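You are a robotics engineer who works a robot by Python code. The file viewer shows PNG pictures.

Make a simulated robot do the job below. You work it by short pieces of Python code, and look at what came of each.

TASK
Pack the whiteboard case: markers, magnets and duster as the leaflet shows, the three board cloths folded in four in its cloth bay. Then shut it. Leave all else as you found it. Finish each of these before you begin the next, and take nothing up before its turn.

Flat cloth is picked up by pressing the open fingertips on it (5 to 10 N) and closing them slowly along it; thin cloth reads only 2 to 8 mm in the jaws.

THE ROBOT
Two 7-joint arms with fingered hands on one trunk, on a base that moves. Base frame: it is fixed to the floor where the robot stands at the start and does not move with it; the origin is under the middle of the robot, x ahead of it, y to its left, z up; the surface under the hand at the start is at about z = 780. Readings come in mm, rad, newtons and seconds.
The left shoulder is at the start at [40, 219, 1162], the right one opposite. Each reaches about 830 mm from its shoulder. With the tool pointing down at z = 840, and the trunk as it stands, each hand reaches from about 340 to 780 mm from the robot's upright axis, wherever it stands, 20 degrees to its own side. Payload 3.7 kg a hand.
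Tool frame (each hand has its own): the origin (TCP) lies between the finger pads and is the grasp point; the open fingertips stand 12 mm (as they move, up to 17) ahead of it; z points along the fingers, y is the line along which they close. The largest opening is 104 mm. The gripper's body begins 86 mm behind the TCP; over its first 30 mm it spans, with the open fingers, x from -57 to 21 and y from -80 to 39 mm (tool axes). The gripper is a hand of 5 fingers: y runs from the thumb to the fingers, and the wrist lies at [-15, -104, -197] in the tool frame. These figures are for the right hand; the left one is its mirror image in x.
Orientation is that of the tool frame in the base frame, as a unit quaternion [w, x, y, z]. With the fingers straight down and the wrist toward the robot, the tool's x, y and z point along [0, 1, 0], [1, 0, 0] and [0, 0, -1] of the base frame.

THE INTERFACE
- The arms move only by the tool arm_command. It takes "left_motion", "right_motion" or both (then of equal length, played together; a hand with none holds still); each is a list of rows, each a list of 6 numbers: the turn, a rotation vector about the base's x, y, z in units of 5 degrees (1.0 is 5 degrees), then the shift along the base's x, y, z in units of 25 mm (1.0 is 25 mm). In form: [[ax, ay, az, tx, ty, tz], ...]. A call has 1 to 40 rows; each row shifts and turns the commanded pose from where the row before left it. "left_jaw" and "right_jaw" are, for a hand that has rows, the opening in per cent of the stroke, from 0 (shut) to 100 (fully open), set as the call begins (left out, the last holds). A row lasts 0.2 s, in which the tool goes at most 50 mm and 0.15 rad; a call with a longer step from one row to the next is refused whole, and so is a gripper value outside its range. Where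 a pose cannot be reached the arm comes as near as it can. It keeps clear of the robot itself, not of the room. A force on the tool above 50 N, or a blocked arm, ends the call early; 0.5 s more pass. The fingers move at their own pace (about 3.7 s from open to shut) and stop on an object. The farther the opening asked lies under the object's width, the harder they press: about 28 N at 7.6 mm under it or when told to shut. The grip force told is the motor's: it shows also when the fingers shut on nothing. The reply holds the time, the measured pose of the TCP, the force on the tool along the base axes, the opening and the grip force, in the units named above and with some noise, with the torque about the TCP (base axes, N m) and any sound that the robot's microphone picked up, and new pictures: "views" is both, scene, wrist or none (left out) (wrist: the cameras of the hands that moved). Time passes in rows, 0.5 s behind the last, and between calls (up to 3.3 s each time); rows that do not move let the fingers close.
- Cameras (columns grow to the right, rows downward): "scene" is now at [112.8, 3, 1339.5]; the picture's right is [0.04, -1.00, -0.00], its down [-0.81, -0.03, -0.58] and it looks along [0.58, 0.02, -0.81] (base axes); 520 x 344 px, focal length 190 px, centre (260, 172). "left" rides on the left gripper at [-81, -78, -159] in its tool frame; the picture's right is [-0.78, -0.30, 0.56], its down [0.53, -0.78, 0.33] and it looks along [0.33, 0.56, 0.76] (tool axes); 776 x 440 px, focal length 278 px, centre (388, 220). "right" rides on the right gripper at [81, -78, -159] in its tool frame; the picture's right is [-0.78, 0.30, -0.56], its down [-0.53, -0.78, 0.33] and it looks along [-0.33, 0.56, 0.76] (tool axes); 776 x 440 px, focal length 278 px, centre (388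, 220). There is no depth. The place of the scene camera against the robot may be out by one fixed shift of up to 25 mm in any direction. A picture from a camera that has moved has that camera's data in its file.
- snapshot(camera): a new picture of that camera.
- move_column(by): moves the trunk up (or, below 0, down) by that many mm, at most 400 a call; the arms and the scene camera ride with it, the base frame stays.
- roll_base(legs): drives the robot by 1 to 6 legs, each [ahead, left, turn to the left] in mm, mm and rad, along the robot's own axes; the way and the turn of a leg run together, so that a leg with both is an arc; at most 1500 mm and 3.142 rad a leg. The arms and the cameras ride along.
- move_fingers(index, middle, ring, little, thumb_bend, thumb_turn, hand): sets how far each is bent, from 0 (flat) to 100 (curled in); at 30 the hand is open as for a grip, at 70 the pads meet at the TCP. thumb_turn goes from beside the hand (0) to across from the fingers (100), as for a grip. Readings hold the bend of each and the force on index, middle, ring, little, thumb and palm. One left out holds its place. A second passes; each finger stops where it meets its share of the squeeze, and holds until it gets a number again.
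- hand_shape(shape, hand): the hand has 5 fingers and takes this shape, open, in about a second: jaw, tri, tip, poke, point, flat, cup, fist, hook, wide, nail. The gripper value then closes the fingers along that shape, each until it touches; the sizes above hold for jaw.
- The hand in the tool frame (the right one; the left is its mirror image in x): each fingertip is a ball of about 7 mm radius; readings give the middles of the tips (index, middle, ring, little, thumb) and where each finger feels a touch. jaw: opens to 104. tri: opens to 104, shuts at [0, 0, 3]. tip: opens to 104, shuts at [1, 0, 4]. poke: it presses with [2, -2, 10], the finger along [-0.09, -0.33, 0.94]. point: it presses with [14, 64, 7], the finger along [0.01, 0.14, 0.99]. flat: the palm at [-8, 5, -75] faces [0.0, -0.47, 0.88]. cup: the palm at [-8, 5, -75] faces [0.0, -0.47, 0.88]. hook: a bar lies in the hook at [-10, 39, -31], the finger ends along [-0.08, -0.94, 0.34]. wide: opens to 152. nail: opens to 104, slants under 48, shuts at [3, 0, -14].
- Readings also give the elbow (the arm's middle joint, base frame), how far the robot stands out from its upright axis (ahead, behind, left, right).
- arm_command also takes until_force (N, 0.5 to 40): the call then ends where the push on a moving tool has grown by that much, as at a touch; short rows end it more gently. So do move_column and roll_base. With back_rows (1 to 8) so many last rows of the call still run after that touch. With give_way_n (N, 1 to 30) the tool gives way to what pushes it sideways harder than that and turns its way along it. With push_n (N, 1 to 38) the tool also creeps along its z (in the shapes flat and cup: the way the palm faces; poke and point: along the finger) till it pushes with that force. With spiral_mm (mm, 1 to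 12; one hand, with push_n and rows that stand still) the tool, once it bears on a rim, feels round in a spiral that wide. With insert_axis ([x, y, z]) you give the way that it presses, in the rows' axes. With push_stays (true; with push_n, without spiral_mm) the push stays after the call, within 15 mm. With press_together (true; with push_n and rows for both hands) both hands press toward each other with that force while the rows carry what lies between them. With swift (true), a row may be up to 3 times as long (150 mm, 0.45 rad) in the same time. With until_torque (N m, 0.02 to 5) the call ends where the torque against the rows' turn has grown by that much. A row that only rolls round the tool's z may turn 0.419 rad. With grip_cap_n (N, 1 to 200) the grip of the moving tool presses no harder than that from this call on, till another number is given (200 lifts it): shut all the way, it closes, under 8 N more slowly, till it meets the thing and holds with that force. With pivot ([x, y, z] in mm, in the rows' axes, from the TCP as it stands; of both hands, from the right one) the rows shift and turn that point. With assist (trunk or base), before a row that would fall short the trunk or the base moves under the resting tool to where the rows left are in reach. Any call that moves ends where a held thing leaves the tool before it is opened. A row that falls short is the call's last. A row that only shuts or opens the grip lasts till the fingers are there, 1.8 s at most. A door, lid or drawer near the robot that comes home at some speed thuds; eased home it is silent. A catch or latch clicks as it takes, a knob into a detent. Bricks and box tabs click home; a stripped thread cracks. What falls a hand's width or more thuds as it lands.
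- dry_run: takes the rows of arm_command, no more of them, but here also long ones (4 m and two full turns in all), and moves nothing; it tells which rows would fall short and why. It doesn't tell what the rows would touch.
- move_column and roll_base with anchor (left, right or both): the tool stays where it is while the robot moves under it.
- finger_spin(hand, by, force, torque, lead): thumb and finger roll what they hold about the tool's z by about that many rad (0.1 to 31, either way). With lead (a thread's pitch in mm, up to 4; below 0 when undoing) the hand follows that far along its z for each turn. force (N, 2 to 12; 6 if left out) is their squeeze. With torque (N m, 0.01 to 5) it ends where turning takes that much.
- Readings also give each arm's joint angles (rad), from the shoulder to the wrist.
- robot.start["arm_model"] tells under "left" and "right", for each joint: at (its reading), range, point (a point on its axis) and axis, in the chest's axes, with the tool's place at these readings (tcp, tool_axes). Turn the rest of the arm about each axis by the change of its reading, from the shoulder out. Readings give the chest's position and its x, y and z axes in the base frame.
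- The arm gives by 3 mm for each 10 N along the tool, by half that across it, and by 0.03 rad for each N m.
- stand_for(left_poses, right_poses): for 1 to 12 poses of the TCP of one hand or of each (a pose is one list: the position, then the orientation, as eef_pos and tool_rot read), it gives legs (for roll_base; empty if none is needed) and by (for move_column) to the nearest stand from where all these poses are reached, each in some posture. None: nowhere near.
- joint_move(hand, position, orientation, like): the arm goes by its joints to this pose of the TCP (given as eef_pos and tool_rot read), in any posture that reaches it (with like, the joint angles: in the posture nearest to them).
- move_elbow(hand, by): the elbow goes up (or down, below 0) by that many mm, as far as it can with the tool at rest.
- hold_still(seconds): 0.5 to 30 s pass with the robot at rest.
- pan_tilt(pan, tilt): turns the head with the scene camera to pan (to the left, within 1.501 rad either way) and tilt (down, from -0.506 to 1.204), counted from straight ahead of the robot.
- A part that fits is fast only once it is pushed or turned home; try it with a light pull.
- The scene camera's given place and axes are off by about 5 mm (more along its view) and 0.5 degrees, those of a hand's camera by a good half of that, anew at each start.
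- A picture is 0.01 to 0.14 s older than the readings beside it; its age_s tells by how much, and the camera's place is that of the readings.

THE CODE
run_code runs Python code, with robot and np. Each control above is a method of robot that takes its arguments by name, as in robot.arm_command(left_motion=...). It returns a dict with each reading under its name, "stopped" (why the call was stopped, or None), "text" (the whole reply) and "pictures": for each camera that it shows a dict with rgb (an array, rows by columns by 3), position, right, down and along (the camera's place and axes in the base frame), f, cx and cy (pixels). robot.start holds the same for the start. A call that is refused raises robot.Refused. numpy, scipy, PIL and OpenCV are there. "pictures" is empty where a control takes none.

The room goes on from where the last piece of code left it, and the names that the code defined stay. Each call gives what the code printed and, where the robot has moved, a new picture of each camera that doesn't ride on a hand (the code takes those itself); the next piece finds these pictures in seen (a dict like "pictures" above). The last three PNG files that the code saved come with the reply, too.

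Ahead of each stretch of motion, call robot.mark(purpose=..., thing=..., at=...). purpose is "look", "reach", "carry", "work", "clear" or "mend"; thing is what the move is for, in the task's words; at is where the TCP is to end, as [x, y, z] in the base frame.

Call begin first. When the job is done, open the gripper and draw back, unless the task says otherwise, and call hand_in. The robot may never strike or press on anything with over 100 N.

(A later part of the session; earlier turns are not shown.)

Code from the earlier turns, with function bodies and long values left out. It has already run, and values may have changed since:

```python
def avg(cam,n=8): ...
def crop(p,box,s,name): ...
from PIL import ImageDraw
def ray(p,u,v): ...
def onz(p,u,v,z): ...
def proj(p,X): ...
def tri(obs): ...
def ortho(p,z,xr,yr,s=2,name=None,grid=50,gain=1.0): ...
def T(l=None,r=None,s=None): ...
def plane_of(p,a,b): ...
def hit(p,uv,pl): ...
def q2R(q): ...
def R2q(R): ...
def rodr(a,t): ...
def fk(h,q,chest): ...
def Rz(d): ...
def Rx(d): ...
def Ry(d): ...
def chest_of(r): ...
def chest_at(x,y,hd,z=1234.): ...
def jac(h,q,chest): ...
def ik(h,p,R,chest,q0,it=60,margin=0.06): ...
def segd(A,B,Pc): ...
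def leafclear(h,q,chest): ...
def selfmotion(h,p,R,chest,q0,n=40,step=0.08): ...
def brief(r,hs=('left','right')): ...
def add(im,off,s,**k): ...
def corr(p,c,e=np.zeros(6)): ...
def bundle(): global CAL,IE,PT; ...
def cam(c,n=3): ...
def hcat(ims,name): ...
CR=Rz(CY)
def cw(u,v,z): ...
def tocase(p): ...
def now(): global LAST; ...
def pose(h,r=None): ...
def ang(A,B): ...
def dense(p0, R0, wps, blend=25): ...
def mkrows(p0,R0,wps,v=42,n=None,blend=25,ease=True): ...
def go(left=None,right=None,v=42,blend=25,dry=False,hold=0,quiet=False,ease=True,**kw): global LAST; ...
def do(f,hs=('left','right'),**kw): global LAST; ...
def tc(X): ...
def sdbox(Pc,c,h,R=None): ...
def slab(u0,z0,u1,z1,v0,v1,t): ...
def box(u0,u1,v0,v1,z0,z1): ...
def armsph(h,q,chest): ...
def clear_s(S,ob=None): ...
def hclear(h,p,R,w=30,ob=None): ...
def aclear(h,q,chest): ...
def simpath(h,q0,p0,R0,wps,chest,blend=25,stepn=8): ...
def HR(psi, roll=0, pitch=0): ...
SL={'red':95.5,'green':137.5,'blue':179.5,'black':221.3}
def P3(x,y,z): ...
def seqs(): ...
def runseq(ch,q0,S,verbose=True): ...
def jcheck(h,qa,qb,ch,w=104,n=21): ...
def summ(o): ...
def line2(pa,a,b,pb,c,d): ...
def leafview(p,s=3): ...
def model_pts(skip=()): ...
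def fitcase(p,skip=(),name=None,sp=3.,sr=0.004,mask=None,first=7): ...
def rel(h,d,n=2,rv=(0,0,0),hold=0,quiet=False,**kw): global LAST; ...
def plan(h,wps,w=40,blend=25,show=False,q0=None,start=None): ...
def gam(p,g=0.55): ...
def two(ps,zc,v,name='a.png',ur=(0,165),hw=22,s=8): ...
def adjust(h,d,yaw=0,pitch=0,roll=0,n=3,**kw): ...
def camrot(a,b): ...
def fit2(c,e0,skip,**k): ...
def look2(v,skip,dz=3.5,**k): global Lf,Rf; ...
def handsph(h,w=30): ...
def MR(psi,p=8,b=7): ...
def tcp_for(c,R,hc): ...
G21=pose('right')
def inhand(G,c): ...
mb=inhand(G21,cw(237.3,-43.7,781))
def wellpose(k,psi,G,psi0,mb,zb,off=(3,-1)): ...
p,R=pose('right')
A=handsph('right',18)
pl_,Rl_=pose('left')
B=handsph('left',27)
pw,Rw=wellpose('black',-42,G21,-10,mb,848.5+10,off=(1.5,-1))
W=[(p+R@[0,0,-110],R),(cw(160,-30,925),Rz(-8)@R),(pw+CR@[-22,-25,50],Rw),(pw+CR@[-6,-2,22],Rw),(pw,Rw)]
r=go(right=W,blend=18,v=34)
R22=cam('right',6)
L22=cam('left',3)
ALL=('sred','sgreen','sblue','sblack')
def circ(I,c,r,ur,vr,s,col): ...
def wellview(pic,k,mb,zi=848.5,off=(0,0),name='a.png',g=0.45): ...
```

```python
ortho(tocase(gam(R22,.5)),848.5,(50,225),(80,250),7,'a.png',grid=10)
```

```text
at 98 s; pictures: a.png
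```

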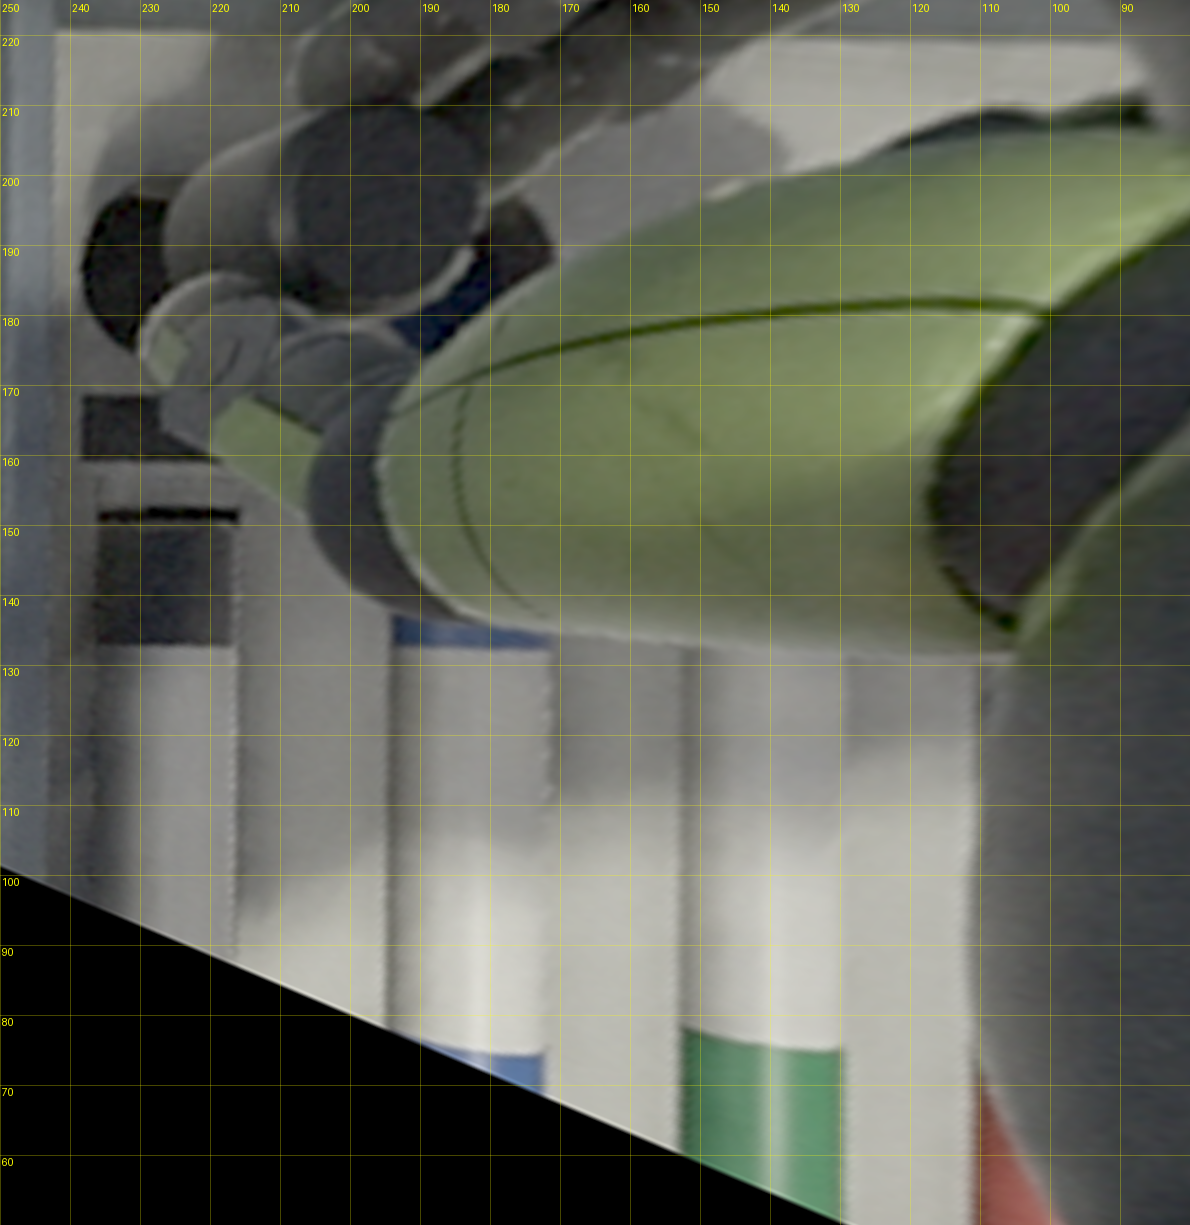

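```python
r=adjust('right',[-0.6,4.0,-9.5],n=3,until_force=3)
R23=cam('right',6);b=wellview(R23,'black',mb,zi=847.4,off=(1.5,3.7))
crop(gam(R23,.5),(320,220,440,340),7,'b.png')
```

```text
t=99.1 stopped=None base=[233.7, 319.7, 0.046] chest=[239.1, 321.3, 1226.8]
 right pos=[749.9, 213.1, 866.3] F=[0.0, -0.5, -0.4] w=17.8 gf=8.3 ff=[2.9, 7.0, 0.0, 0.0, 8.8, 0.0] elbow=[580.0, 5.1, 1154.2] q=[1.344, 0.421, -1.906, 1.763, 0.583, -1.66, 2.375]
 extra: {'right_touch': [[6.4, 12.0, 2.9], [-6.4, 12.5, 3.2], None, None, [0.4, -12.9, 3.6]], "right joints allow a turn about the tool's z of": [1.047, -6.283]}
magnet bottom told [186.5 224.2 849.1] cam [ 140.5  336.2 1019.1]
at 99 s; pictures: scene, a.png, b.png
```

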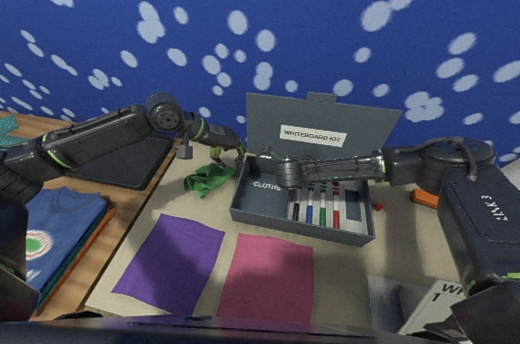

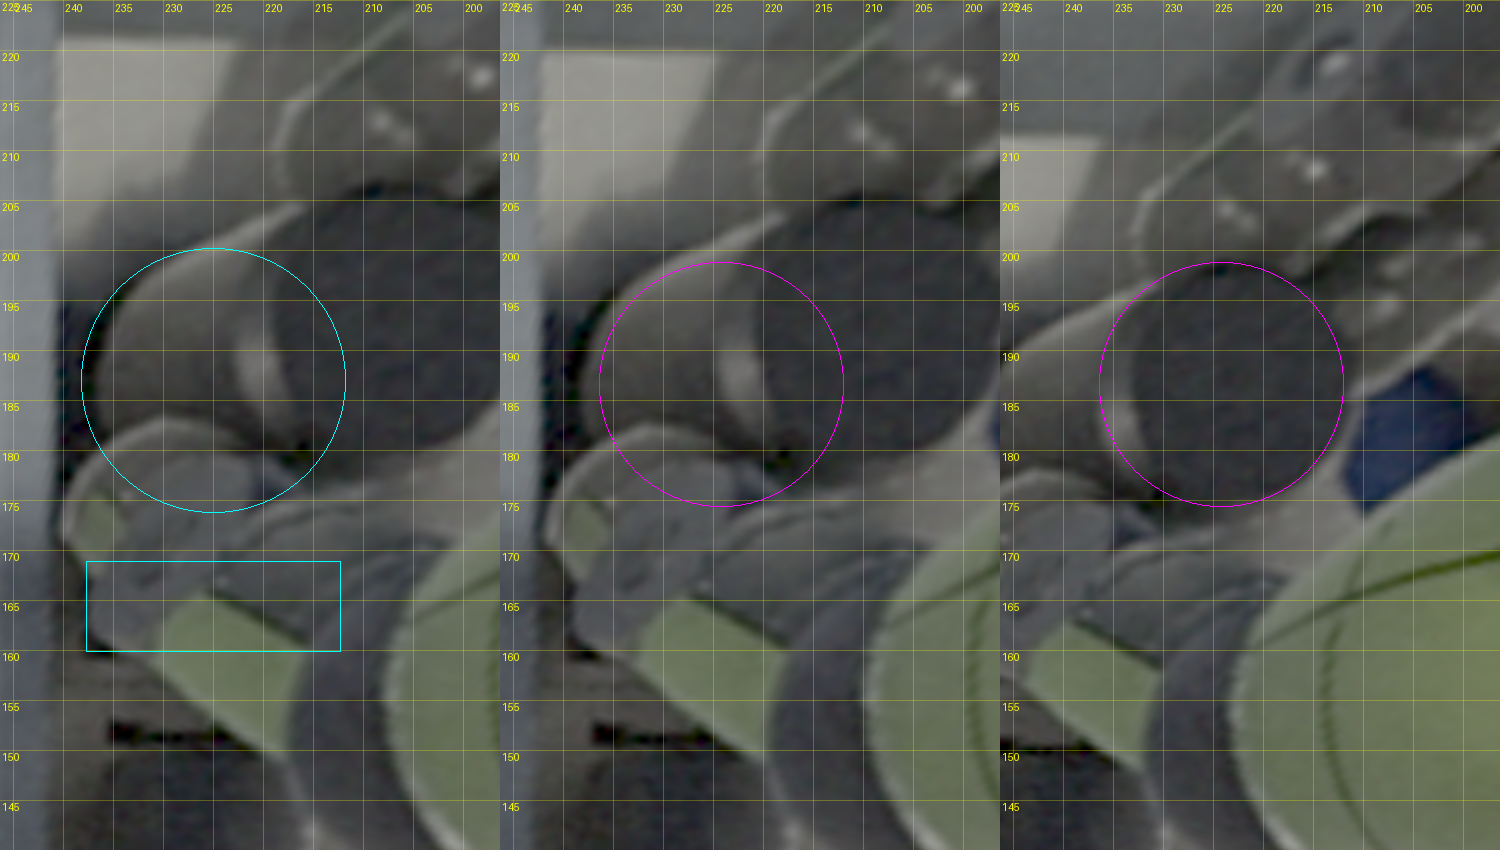

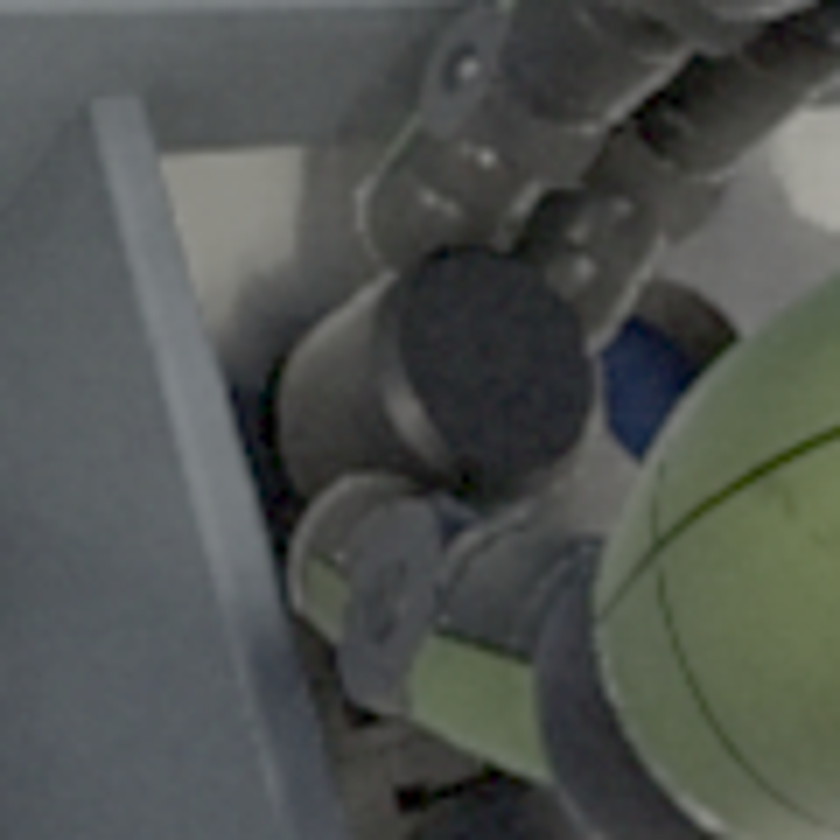

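```python
r=adjust('right',[-0.2,-0.8,-5.5],n=3,until_force=2.5)
R24=cam('right',6);b=wellview(R24,'black',mb,zi=847.4,off=(1.5,3.7))
```

```text
t=100.4 stopped=stopped in row 3 (right hand): the force on the tool changed by as much as was asked; the commanded pose now lies on the row's line, as far along as the tool got base=[233.7, 319.7, 0.046] chest=[239.0, 321.3, 1226.8]
 right pos=[750.1, 212.0, 863.0] F=[-0.4, -0.4, 0.3] w=18.2 gf=7.6 ff=[2.9, 6.9, 0.0, 0.2, 9.3, 0.0] elbow=[579.3, 4.8, 1152.1] q=[1.337, 0.422, -1.906, 1.758, 0.576, -1.653, 2.375]
 extra: {'right_touch': [[5.2, 11.7, 2.8], [-7.6, 12.8, 2.8], None, None, [-0.2, -12.6, 4.2]], "right joints allow a turn about the tool's z of": [1.047, -6.283], 'stopped in row 3 (right hand)': "the force on the tool changed by as much as was asked; the commanded pose now lies on the row's line, as far along as the tool got"}
magnet bottom told [186.9 223.1 845.8] cam [ 140.7  335.3 1015.8]
at 100 s; pictures: scene, a.png
```

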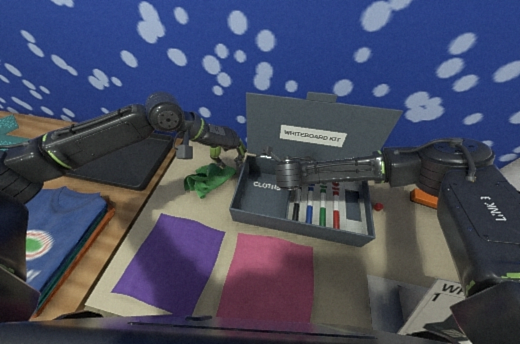

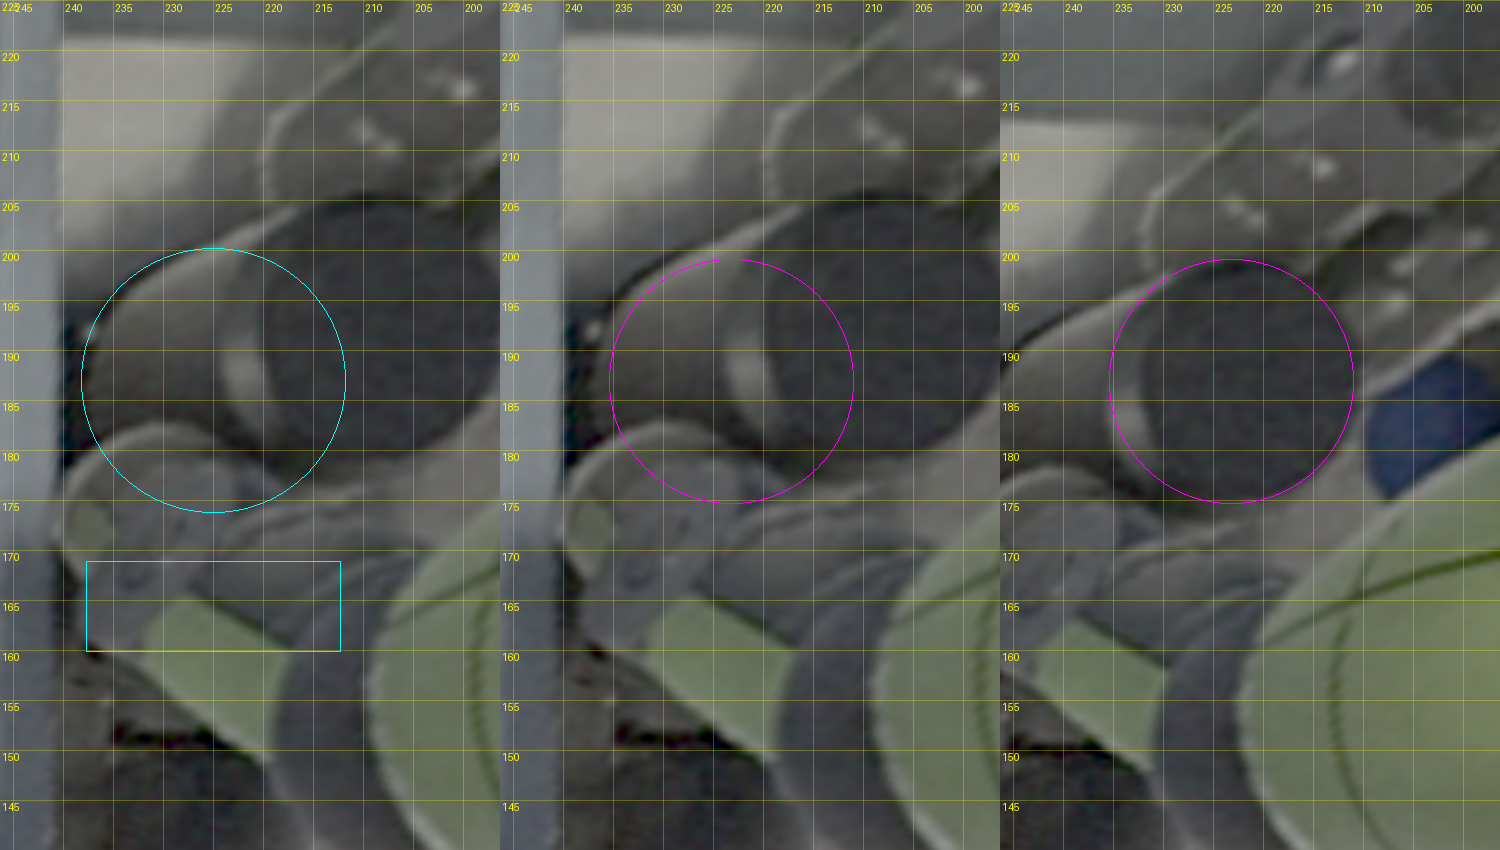

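```python
r=rel('right',[0,0,0],n=1,right_jaw=25)
R25=cam('right',6);crop(gam(R25,.5),(320,220,440,340),7,'b.png')
ortho(tocase(gam(R25,.45)),857.5,(160,215),(195,250),12,'a.png',grid=5)
```

```text
t=101.5 stopped=None base=[233.7, 319.7, 0.046] chest=[238.9, 321.3, 1226.8]
 right pos=[750.2, 211.7, 863.3] F=[-0.3, -0.6, 1.2] w=24.8 gf=0.0 ff=[0.0, 0.0, 0.0, 0.0, 1.1, 0.0] elbow=[579.3, 4.8, 1152.1] q=[1.337, 0.422, -1.906, 1.758, 0.576, -1.653, 2.375]
 extra: {'left_mean force': [0.03, 0.31, -0.26], 'right_mean force': [-0.3, -0.5, 1.02], 'right_touch': [None, None, None, None, [-4.8, -22.6, 12.0]], "right joints allow a turn about the tool's z of": [1.047, -6.283]}
at 102 s; pictures: scene, b.png, a.png
```

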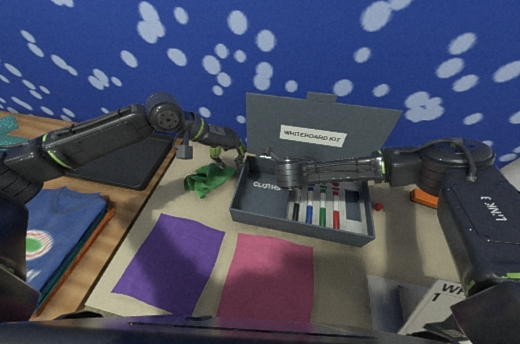

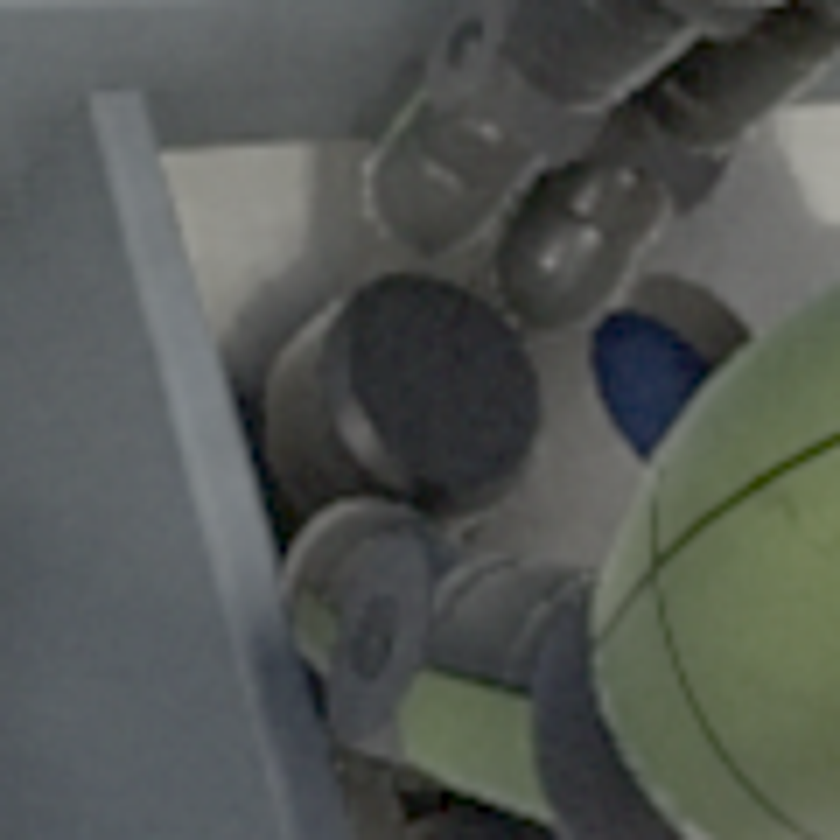

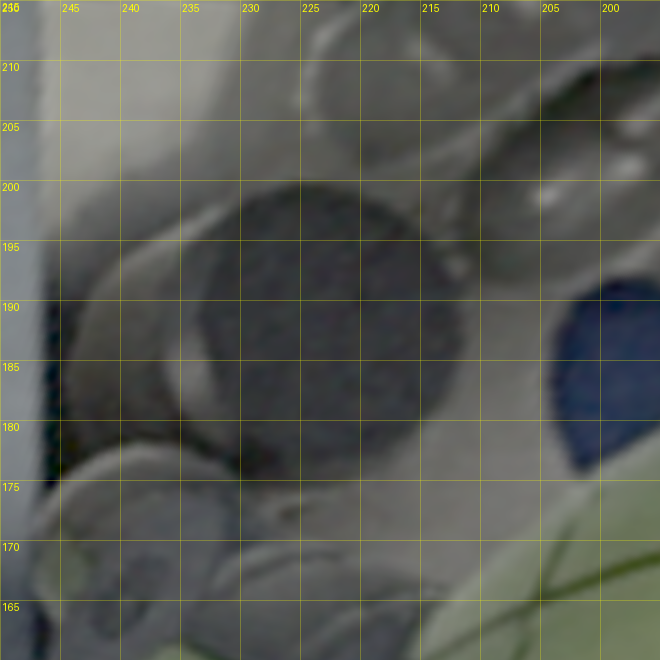

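```python
p,R=pose('right');Rm=MR(-14,10,8);pm=tcp_for(cw(290.3,-33.3,0),Rm,794.8)
W=[(p+CR@[-14,-4,60],R),(cw(165,-20,930),MR(-20,10,8)),(pm+Rm@[0,0,-120]+CR@[-12,-14,0],Rm),(pm+Rm@[0,0,-45],Rm)]
q=plan('right',W,w=32,show=5,blend=20)
plan('right',[(pm,Rm)],q0=q,start=W[-1],w=32)
t=go(right=W,dry=True,blend=20)
```

```text
right fail 0 arm (72.0, 'lid', 19) hand (-0.7, 'back', 16) @0/49 lim 0.26 j6 jump 0.05 min|q6| 0.49 q [1.38, 1.09, -2.03, 1.51, 0.35, -0.49, 1.75] elbow [ 457. -161. 1189.]
    [750. 212. 863.] [1.34, 0.42, -1.91, 1.75, 0.58, -1.64, 2.37] (92.6, 'leaf', 4) (-0.7, 'back', 16)
    [738. 209. 911.] [1.42, 0.47, -1.86, 1.88, 0.65, -1.74, 2.35] (105.2, 'leaf', 3) (27.5, 'lid', 18)
    [730. 171. 924.] [1.46, 0.62, -1.89, 2.02, 0.6, -1.68, 2.3] (109.2, 'leaf', 3) (33.6, 'lid', 18)
    [723. 121. 926.] [1.49, 0.82, -1.95, 2.12, 0.51, -1.55, 2.2] (113.6, 'leaf', 4) (35.2, 'lid', 18)
    [715.  72. 927.] [1.53, 1.03, -2.01, 2.18, 0.43, -1.37, 2.08] (106.0, 'leaf', 14) (36.8, 'lid', 15)
    [708.  22. 929.] [1.56, 1.24, -2.05, 2.2, 0.37, -1.17, 1.92] (90.9, 'leaf', 17) (36.9, 'lid', 15)
    [706. -25. 929.] [1.59, 1.41, -2.07, 2.15, 0.37, -0.93, 1.74] (81.9, 'leaf', 13) (38.1, 'lid', 18)
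    [744. -53. 923.] [1.61, 1.37, -2.07, 1.95, 0.46, -0.75, 1.61] (94.5, 'leaf', 12) (29.4, 'lid', 18)
    [784. -74. 911.] [1.6, 1.29, -2.09, 1.74, 0.56, -0.57, 1.5] (103.0, 'leaf', 7) (41.9, 'wallB', 15)
    [804. -66. 869.] [1.47, 1.17, -2.06, 1.6, 0.43, -0.52, 1.66] (89.8, 'lid', 19) (22.7, 'wallB', 15)
right fail 0 arm (50.6, 'rwall', 17) hand (4.7, 'wallB', 15) @5/6 lim 0.53 j3 jump 0.04 min|q6| 0.44 q [1.24, 1.0, -1.97, 1.37, 0.23, -0.44, 1.86] elbow [ 473. -144. 1160.]
13 rows: every row is in reach
right fingertips at the last pose, as now bent (base frame): [[836.0, -54.0, 843.0], [832.0, -70.0, 840.0], [791.0, -87.0, 902.0], [786.0, -99.0, 905.0], [796.0, -51.0, 835.0]]
at 102 s; pictures: scene
```

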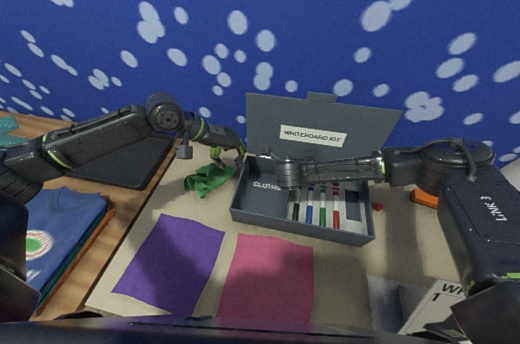

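```python
W=[(p+[0,0,22],R)]+W
robot.mark(purpose='reach',thing='green magnet',at=pm.tolist())
r=go(right=W,blend=14,v=36)
R26=cam('right',5);crop(gam(R26,0.6),(150,100,550,400),3.5,'a.png')
hcat([ortho(tocase(gam(R26)),z,(250,350),(-75,5),8,grid=10) for z in(801,781)],'c.png')
print(tc(R26['position']),tc(pose('right')[0]))
L26=cam('left',3);crop(gam(L26,0.7),(390,0,620,200),5,'b.png')
```

```text
t=105.5 stopped=None base=[233.7, 319.7, 0.046] chest=[238.8, 319.5, 1232.4]
 right pos=[813.7, -58.0, 842.3] F=[-0.1, -0.5, 0.1] w=26.2 gf=0.0 ff=[0.0, 0.0, 0.0, 0.0, 0.0, 0.1] elbow=[453.9, -162.8, 1190.8] q=[1.36, 1.1, -2.014, 1.52, 0.332, -0.494, 1.761]
 extra: {"right joints allow a turn about the tool's z of": [2.443, -1.745]}
[184.5  37.5 994.2] [280.9 -38.5 842.3]
at 106 s; pictures: scene, a.png, c.png, b.png
```

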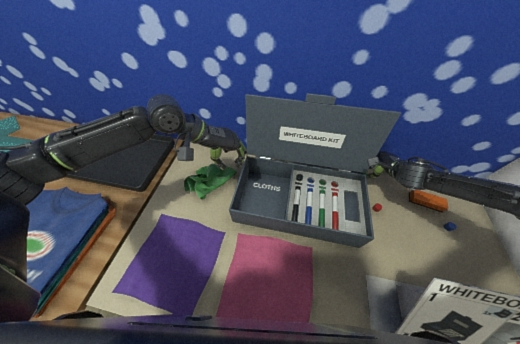

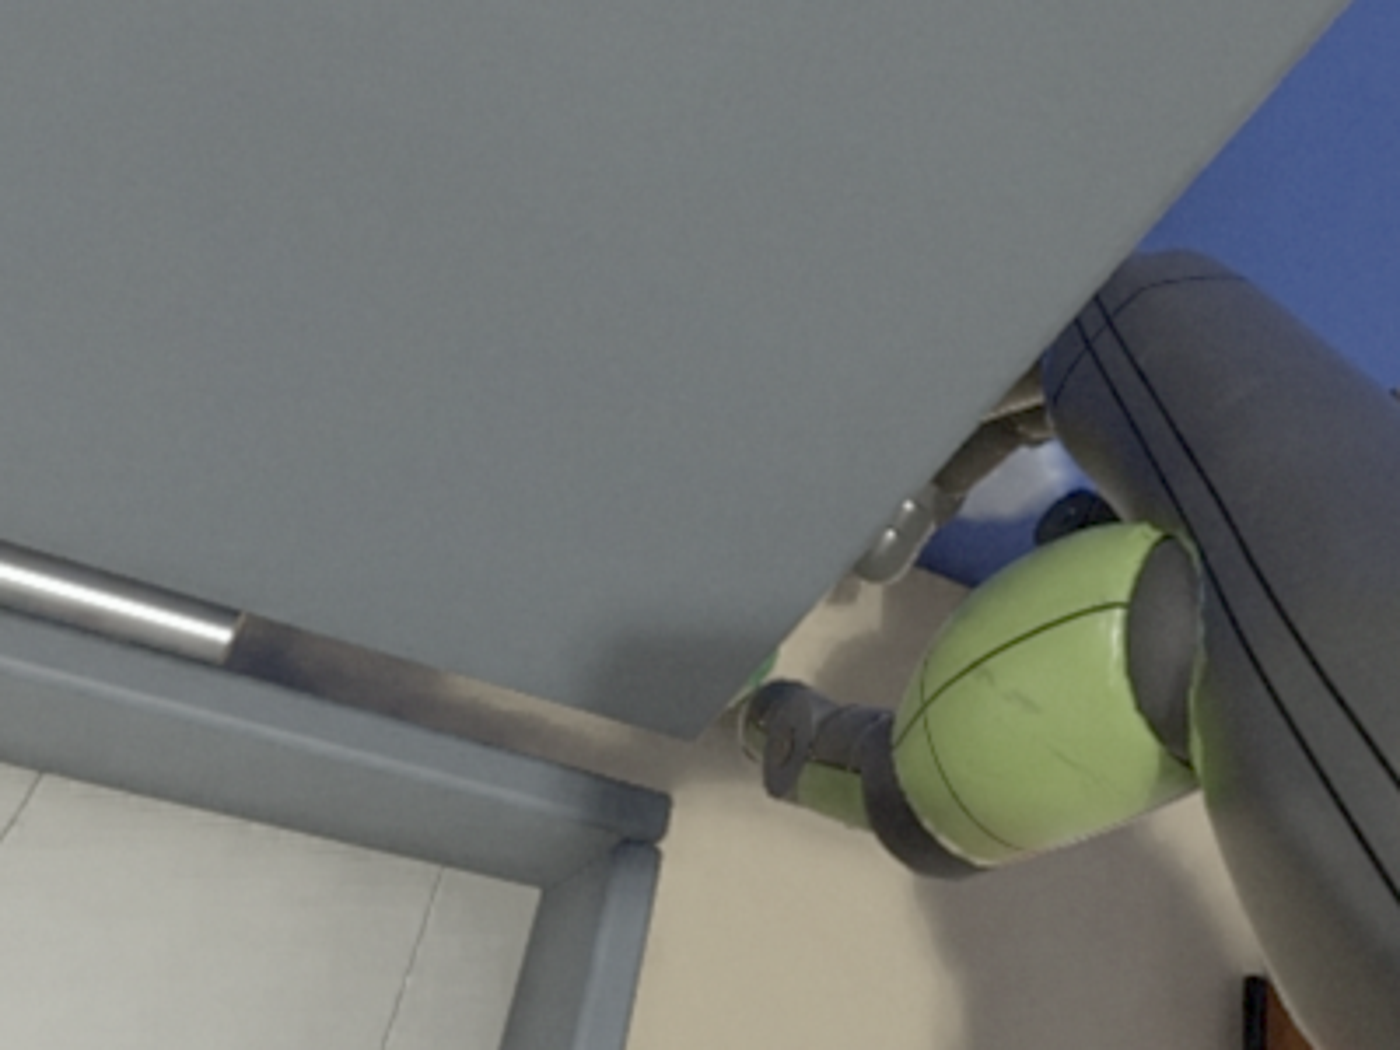

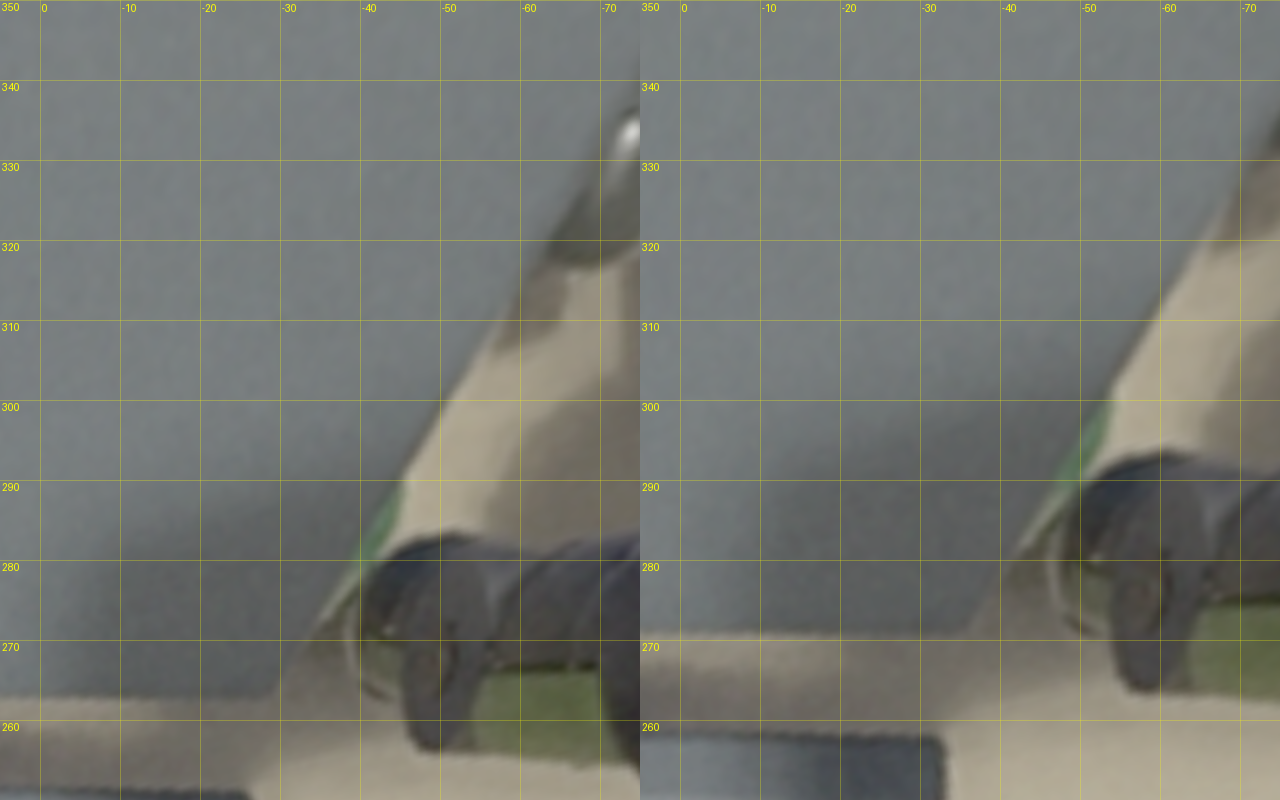

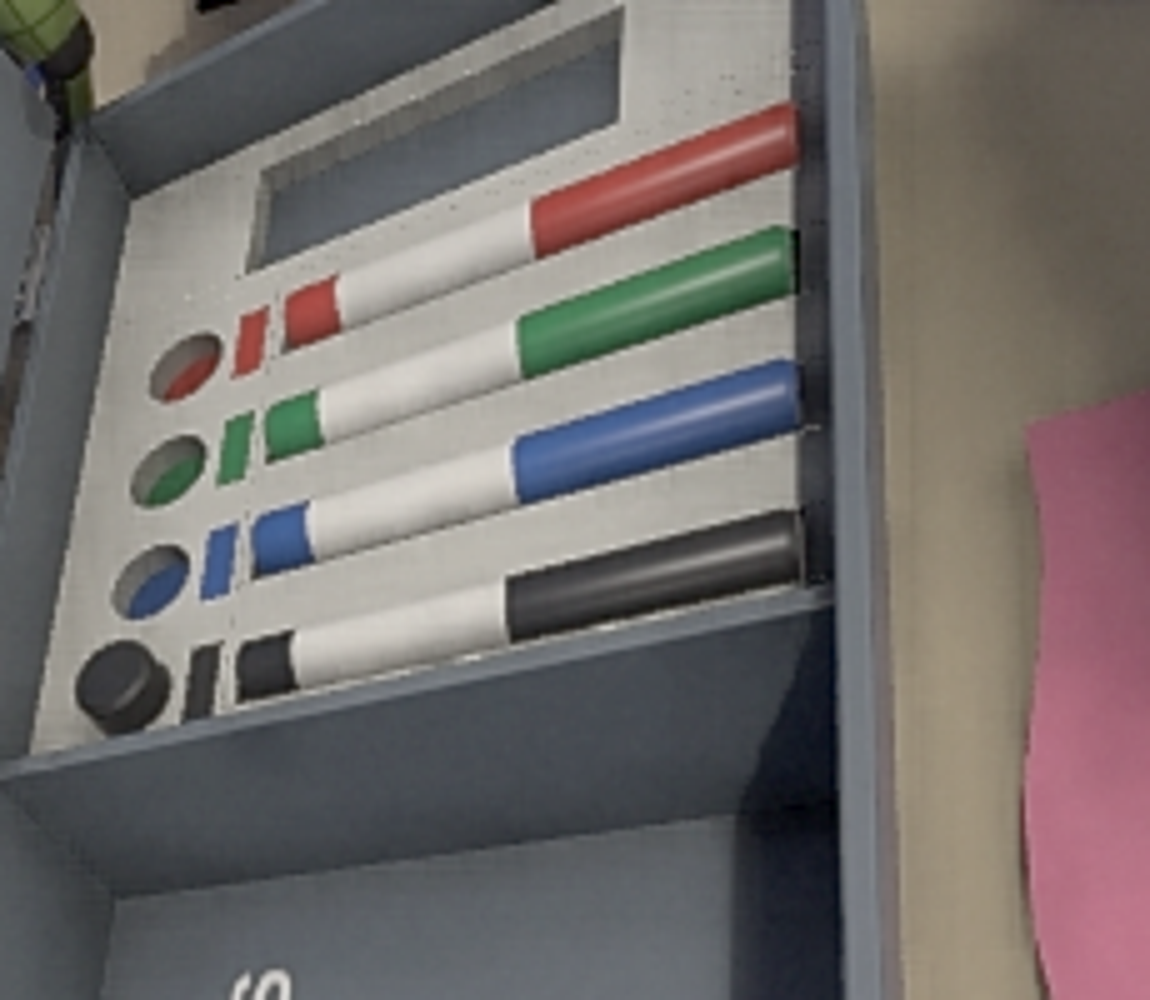

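```python
r=go(right=[(pm+Rm@[0,0,-12],Rm)],v=14,quiet=True,right_jaw=32,until_force=4)
assert r['stopped'] is None
r=go(right=[(pm,Rm)],v=5,until_force=3,ease=False)
r=rel('right',[0,0,0],n=1,right_jaw=0,grip_cap_n=8);print(r['right_fingertips'])
assert 14<r['right_grip_width']<23
G=pose('right');mb=inhand(G,cw(290.3,-33.3,781));print(mb)
pw,Rw=wellpose('green',-46,G,-14,mb,847.4+7,off=(1.5,3))
p,R=G
W=[(p+R@[0,0,-60],R),(p+R@[0,0,-122]+CR@[-12,-14,0],R),(cw(165,-25,928),Rz(-12)@R),(pw+CR@[-20,-25,50],Rw),(pw+CR@[-5,-2,22],Rw),(pw,Rw)]
q=plan('right',W,w=18,blend=18)
t=go(right=W,dry=True,blend=18)
```

```text
t=108.3 stopped=None base=[233.7, 319.7, 0.046] chest=[238.9, 319.6, 1232.7]
 right pos=[824.6, -54.8, 799.0] F=[-0.3, -0.5, 0.3] w=31.5 gf=0.2 ff=[0.1, 0.0, 0.0, 0.1, 0.0, 0.0] elbow=[472.0, -145.0, 1163.1] q=[1.225, 1.0, -1.962, 1.368, 0.19, -0.447, 1.894]
 extra: {"right joints allow a turn about the tool's z of": [2.094, -1.396]}
t=109.6 stopped=None base=[233.7, 319.7, 0.046] chest=[238.9, 319.6, 1232.7]
 right pos=[824.3, -55.2, 799.1] F=[-0.4, -0.6, 0.2] w=19.9 gf=8.1 ff=[3.8, 3.7, 0.0, 0.0, 7.3, 0.1] elbow=[472.0, -145.0, 1163.1] q=[1.225, 1.002, -1.962, 1.37, 0.19, -0.447, 1.894]
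 extra: {'left_mean force': [0.12, 0.24, -0.27], 'right_mean force': [-0.35, -0.53, 0.31], 'right_touch': [[5.6, 11.3, 3.5], [-7.3, 12.4, 3.6], None, None, [0.3, -11.6, 5.2]], "right joints allow a turn about the tool's z of": [2.094, -1.396]}
[[9.8, 16.1, 4.2], [-7.7, 16.3, 4.0], [-24.8, -7.0, -59.4], [-37.2, -7.4, -66.0], [-0.3, -16.8, 2.7]]
[-1.5 -4.1 17.6]
right fail 0 arm (51.4, 'rwall', 17) hand (7.0, 'back', 18) @43/44 lim 0.31 j6 jump 0.06 min|q6| 0.44 q [1.36, 0.64, -1.95, 1.88, 0.52, -1.63, 2.4] elbow [ 554.  -57. 1169.]
12 rows: every row is in reach
right fingertips at the last pose, as now bent (base frame): [[759.0, 124.0, 873.0], [747.0, 111.0, 870.0], [705.0, 119.0, 926.0], [695.0, 112.0, 930.0], [730.0, 142.0, 866.0]]
at 110 s; pictures: scene
```

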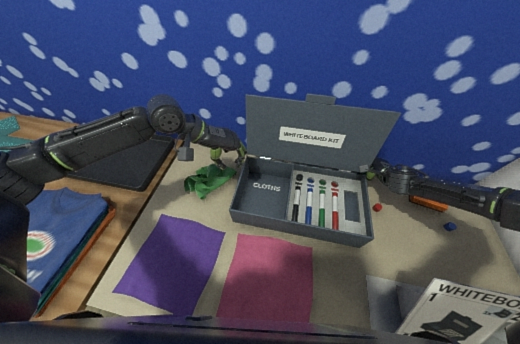

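```python
robot.mark(purpose='carry',thing='green magnet',at=(pw-[0,0,9]).tolist())
r=go(right=W,blend=18,v=32);print(r['right_fingertips'])
R27=cam('right',6);b=wellview(R27,'green',mb,zi=847.4,off=(1.5,3))
ortho(tocase(gam(R27,.5)),847.4,(90,225),(60,250),7,'b.png',grid=10)
```

```text
t=113.0 stopped=None base=[233.7, 319.7, 0.046] chest=[239.2, 320.7, 1232.9]
 right pos=[740.3, 130.3, 873.0] F=[-0.1, -0.7, -0.4] w=20.3 gf=8.0 ff=[3.7, 3.7, 0.0, 0.1, 6.9, 0.0] elbow=[551.9, -58.0, 1169.0] q=[1.353, 0.639, -1.948, 1.895, 0.51, -1.641, 2.405]
 extra: {'right_touch': [[5.3, 12.3, 2.7], [-6.5, 12.0, 3.1], None, None, [-0.1, -12.0, 4.4]], "right joints allow a turn about the tool's z of": [1.047, -1.745]}
[[9.8, 16.1, 4.2], [-7.7, 16.3, 4.0], [-25.2, -4.3, -65.9], [-37.5, -5.0, -70.9], [-0.3, -16.8, 2.7]]
magnet bottom told [186.6 141.7 854.9] cam [ 143.5  257.1 1023.5]
at 113 s; pictures: scene, a.png, b.png
```

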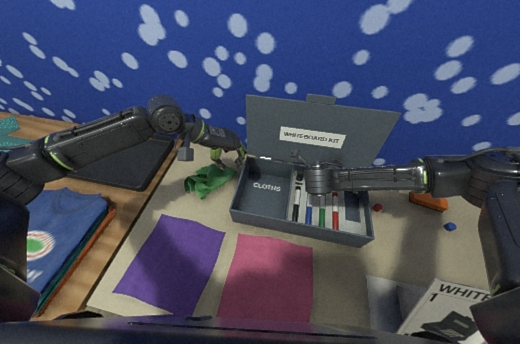

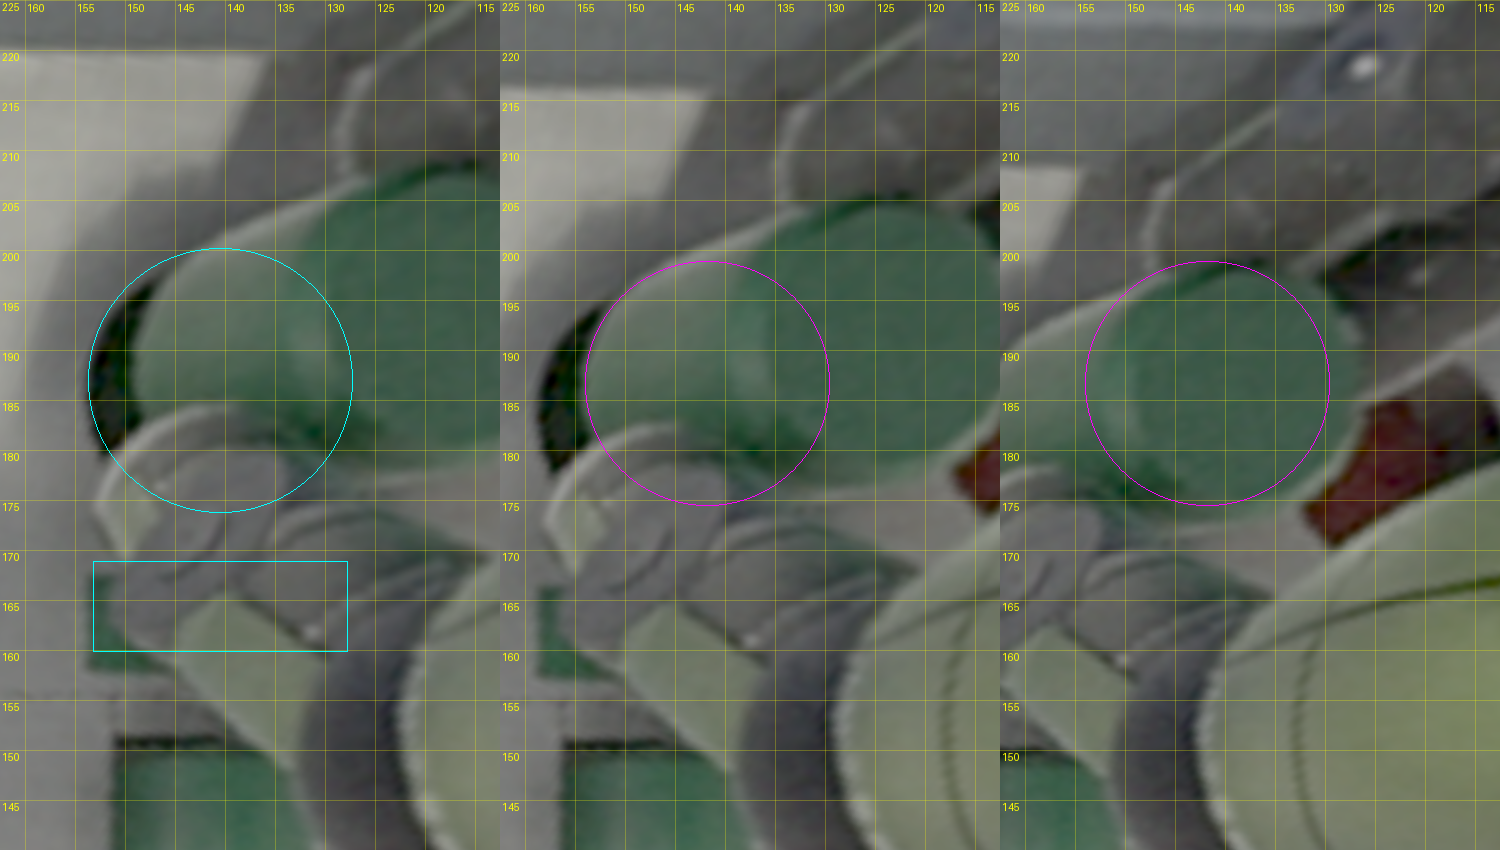

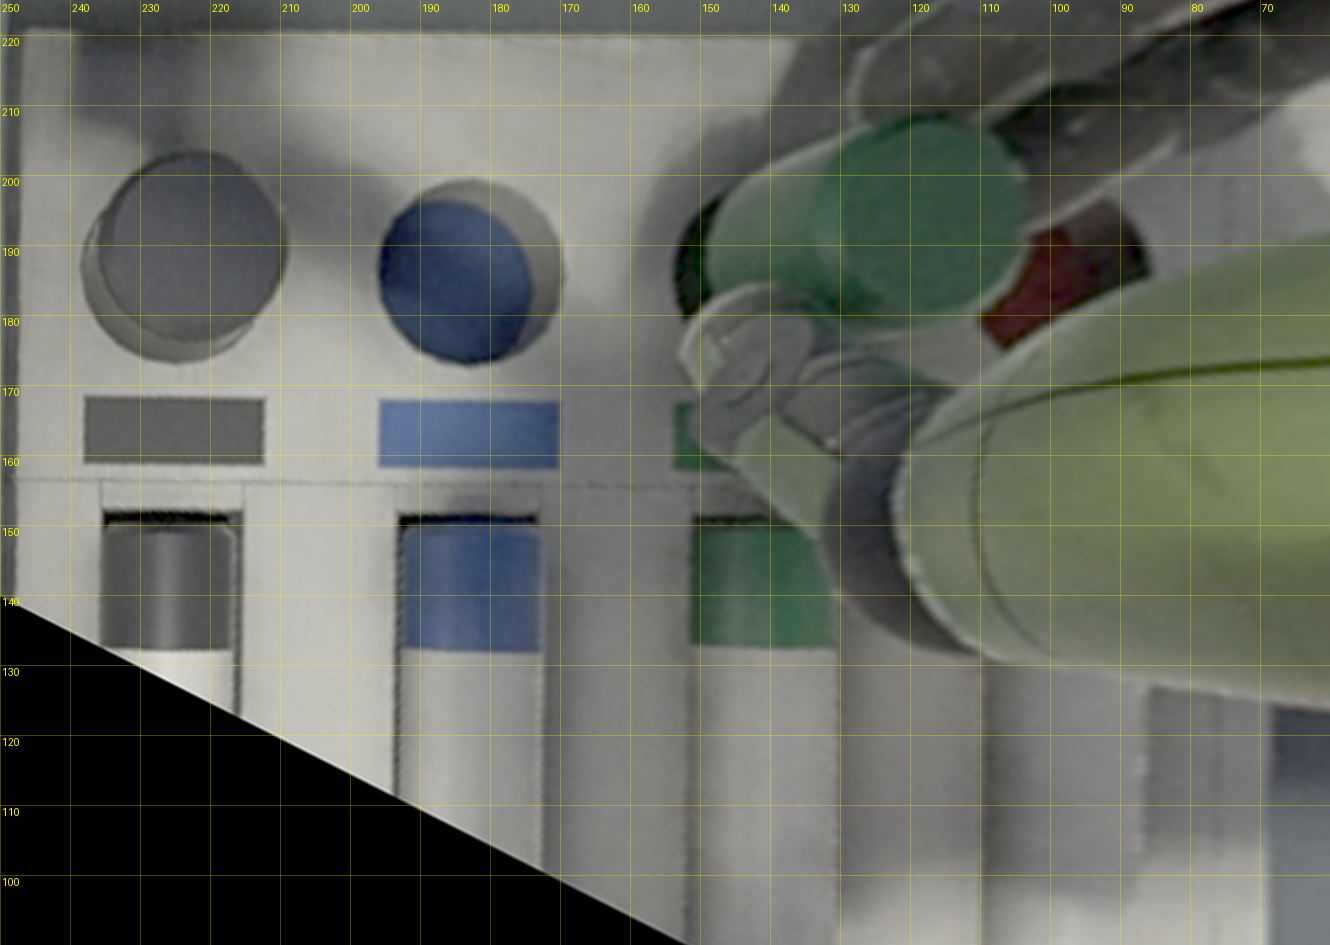

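```python
r=adjust('right',[-0.8,-0.3,-11],n=4,until_force=2.5)
R28=cam('right',5);b=wellview(R28,'green',mb,zi=847.4,off=(0.2,3.3))
```

```text
t=114.6 stopped=stopped in row 4 (right hand): the force on the tool changed by as much as was asked; the commanded pose now lies on the row's line, as far along as the tool got base=[233.7, 319.7, 0.046] chest=[239.0, 320.7, 1233.2]
 right pos=[740.1, 130.2, 863.1] F=[-0.1, -0.6, 0.4] w=20.3 gf=8.0 ff=[3.8, 4.0, 0.1, 0.1, 7.9, 0.1] elbow=[554.0, -55.1, 1167.0] q=[1.347, 0.627, -1.972, 1.874, 0.503, -1.618, 2.426]
 extra: {'right_touch': [[6.5, 12.5, 2.5], [-6.5, 11.4, 2.8], None, None, [-0.2, -12.5, 4.1]], "right joints allow a turn about the tool's z of": [1.047, -6.283], 'stopped in row 4 (right hand)': "the force on the tool changed by as much as was asked; the commanded pose now lies on the row's line, as far along as the tool got"}
magnet bottom told [186.4 141.6 845. ] cam [ 143.7  256.9 1013.7]
at 115 s; pictures: scene, a.png
```

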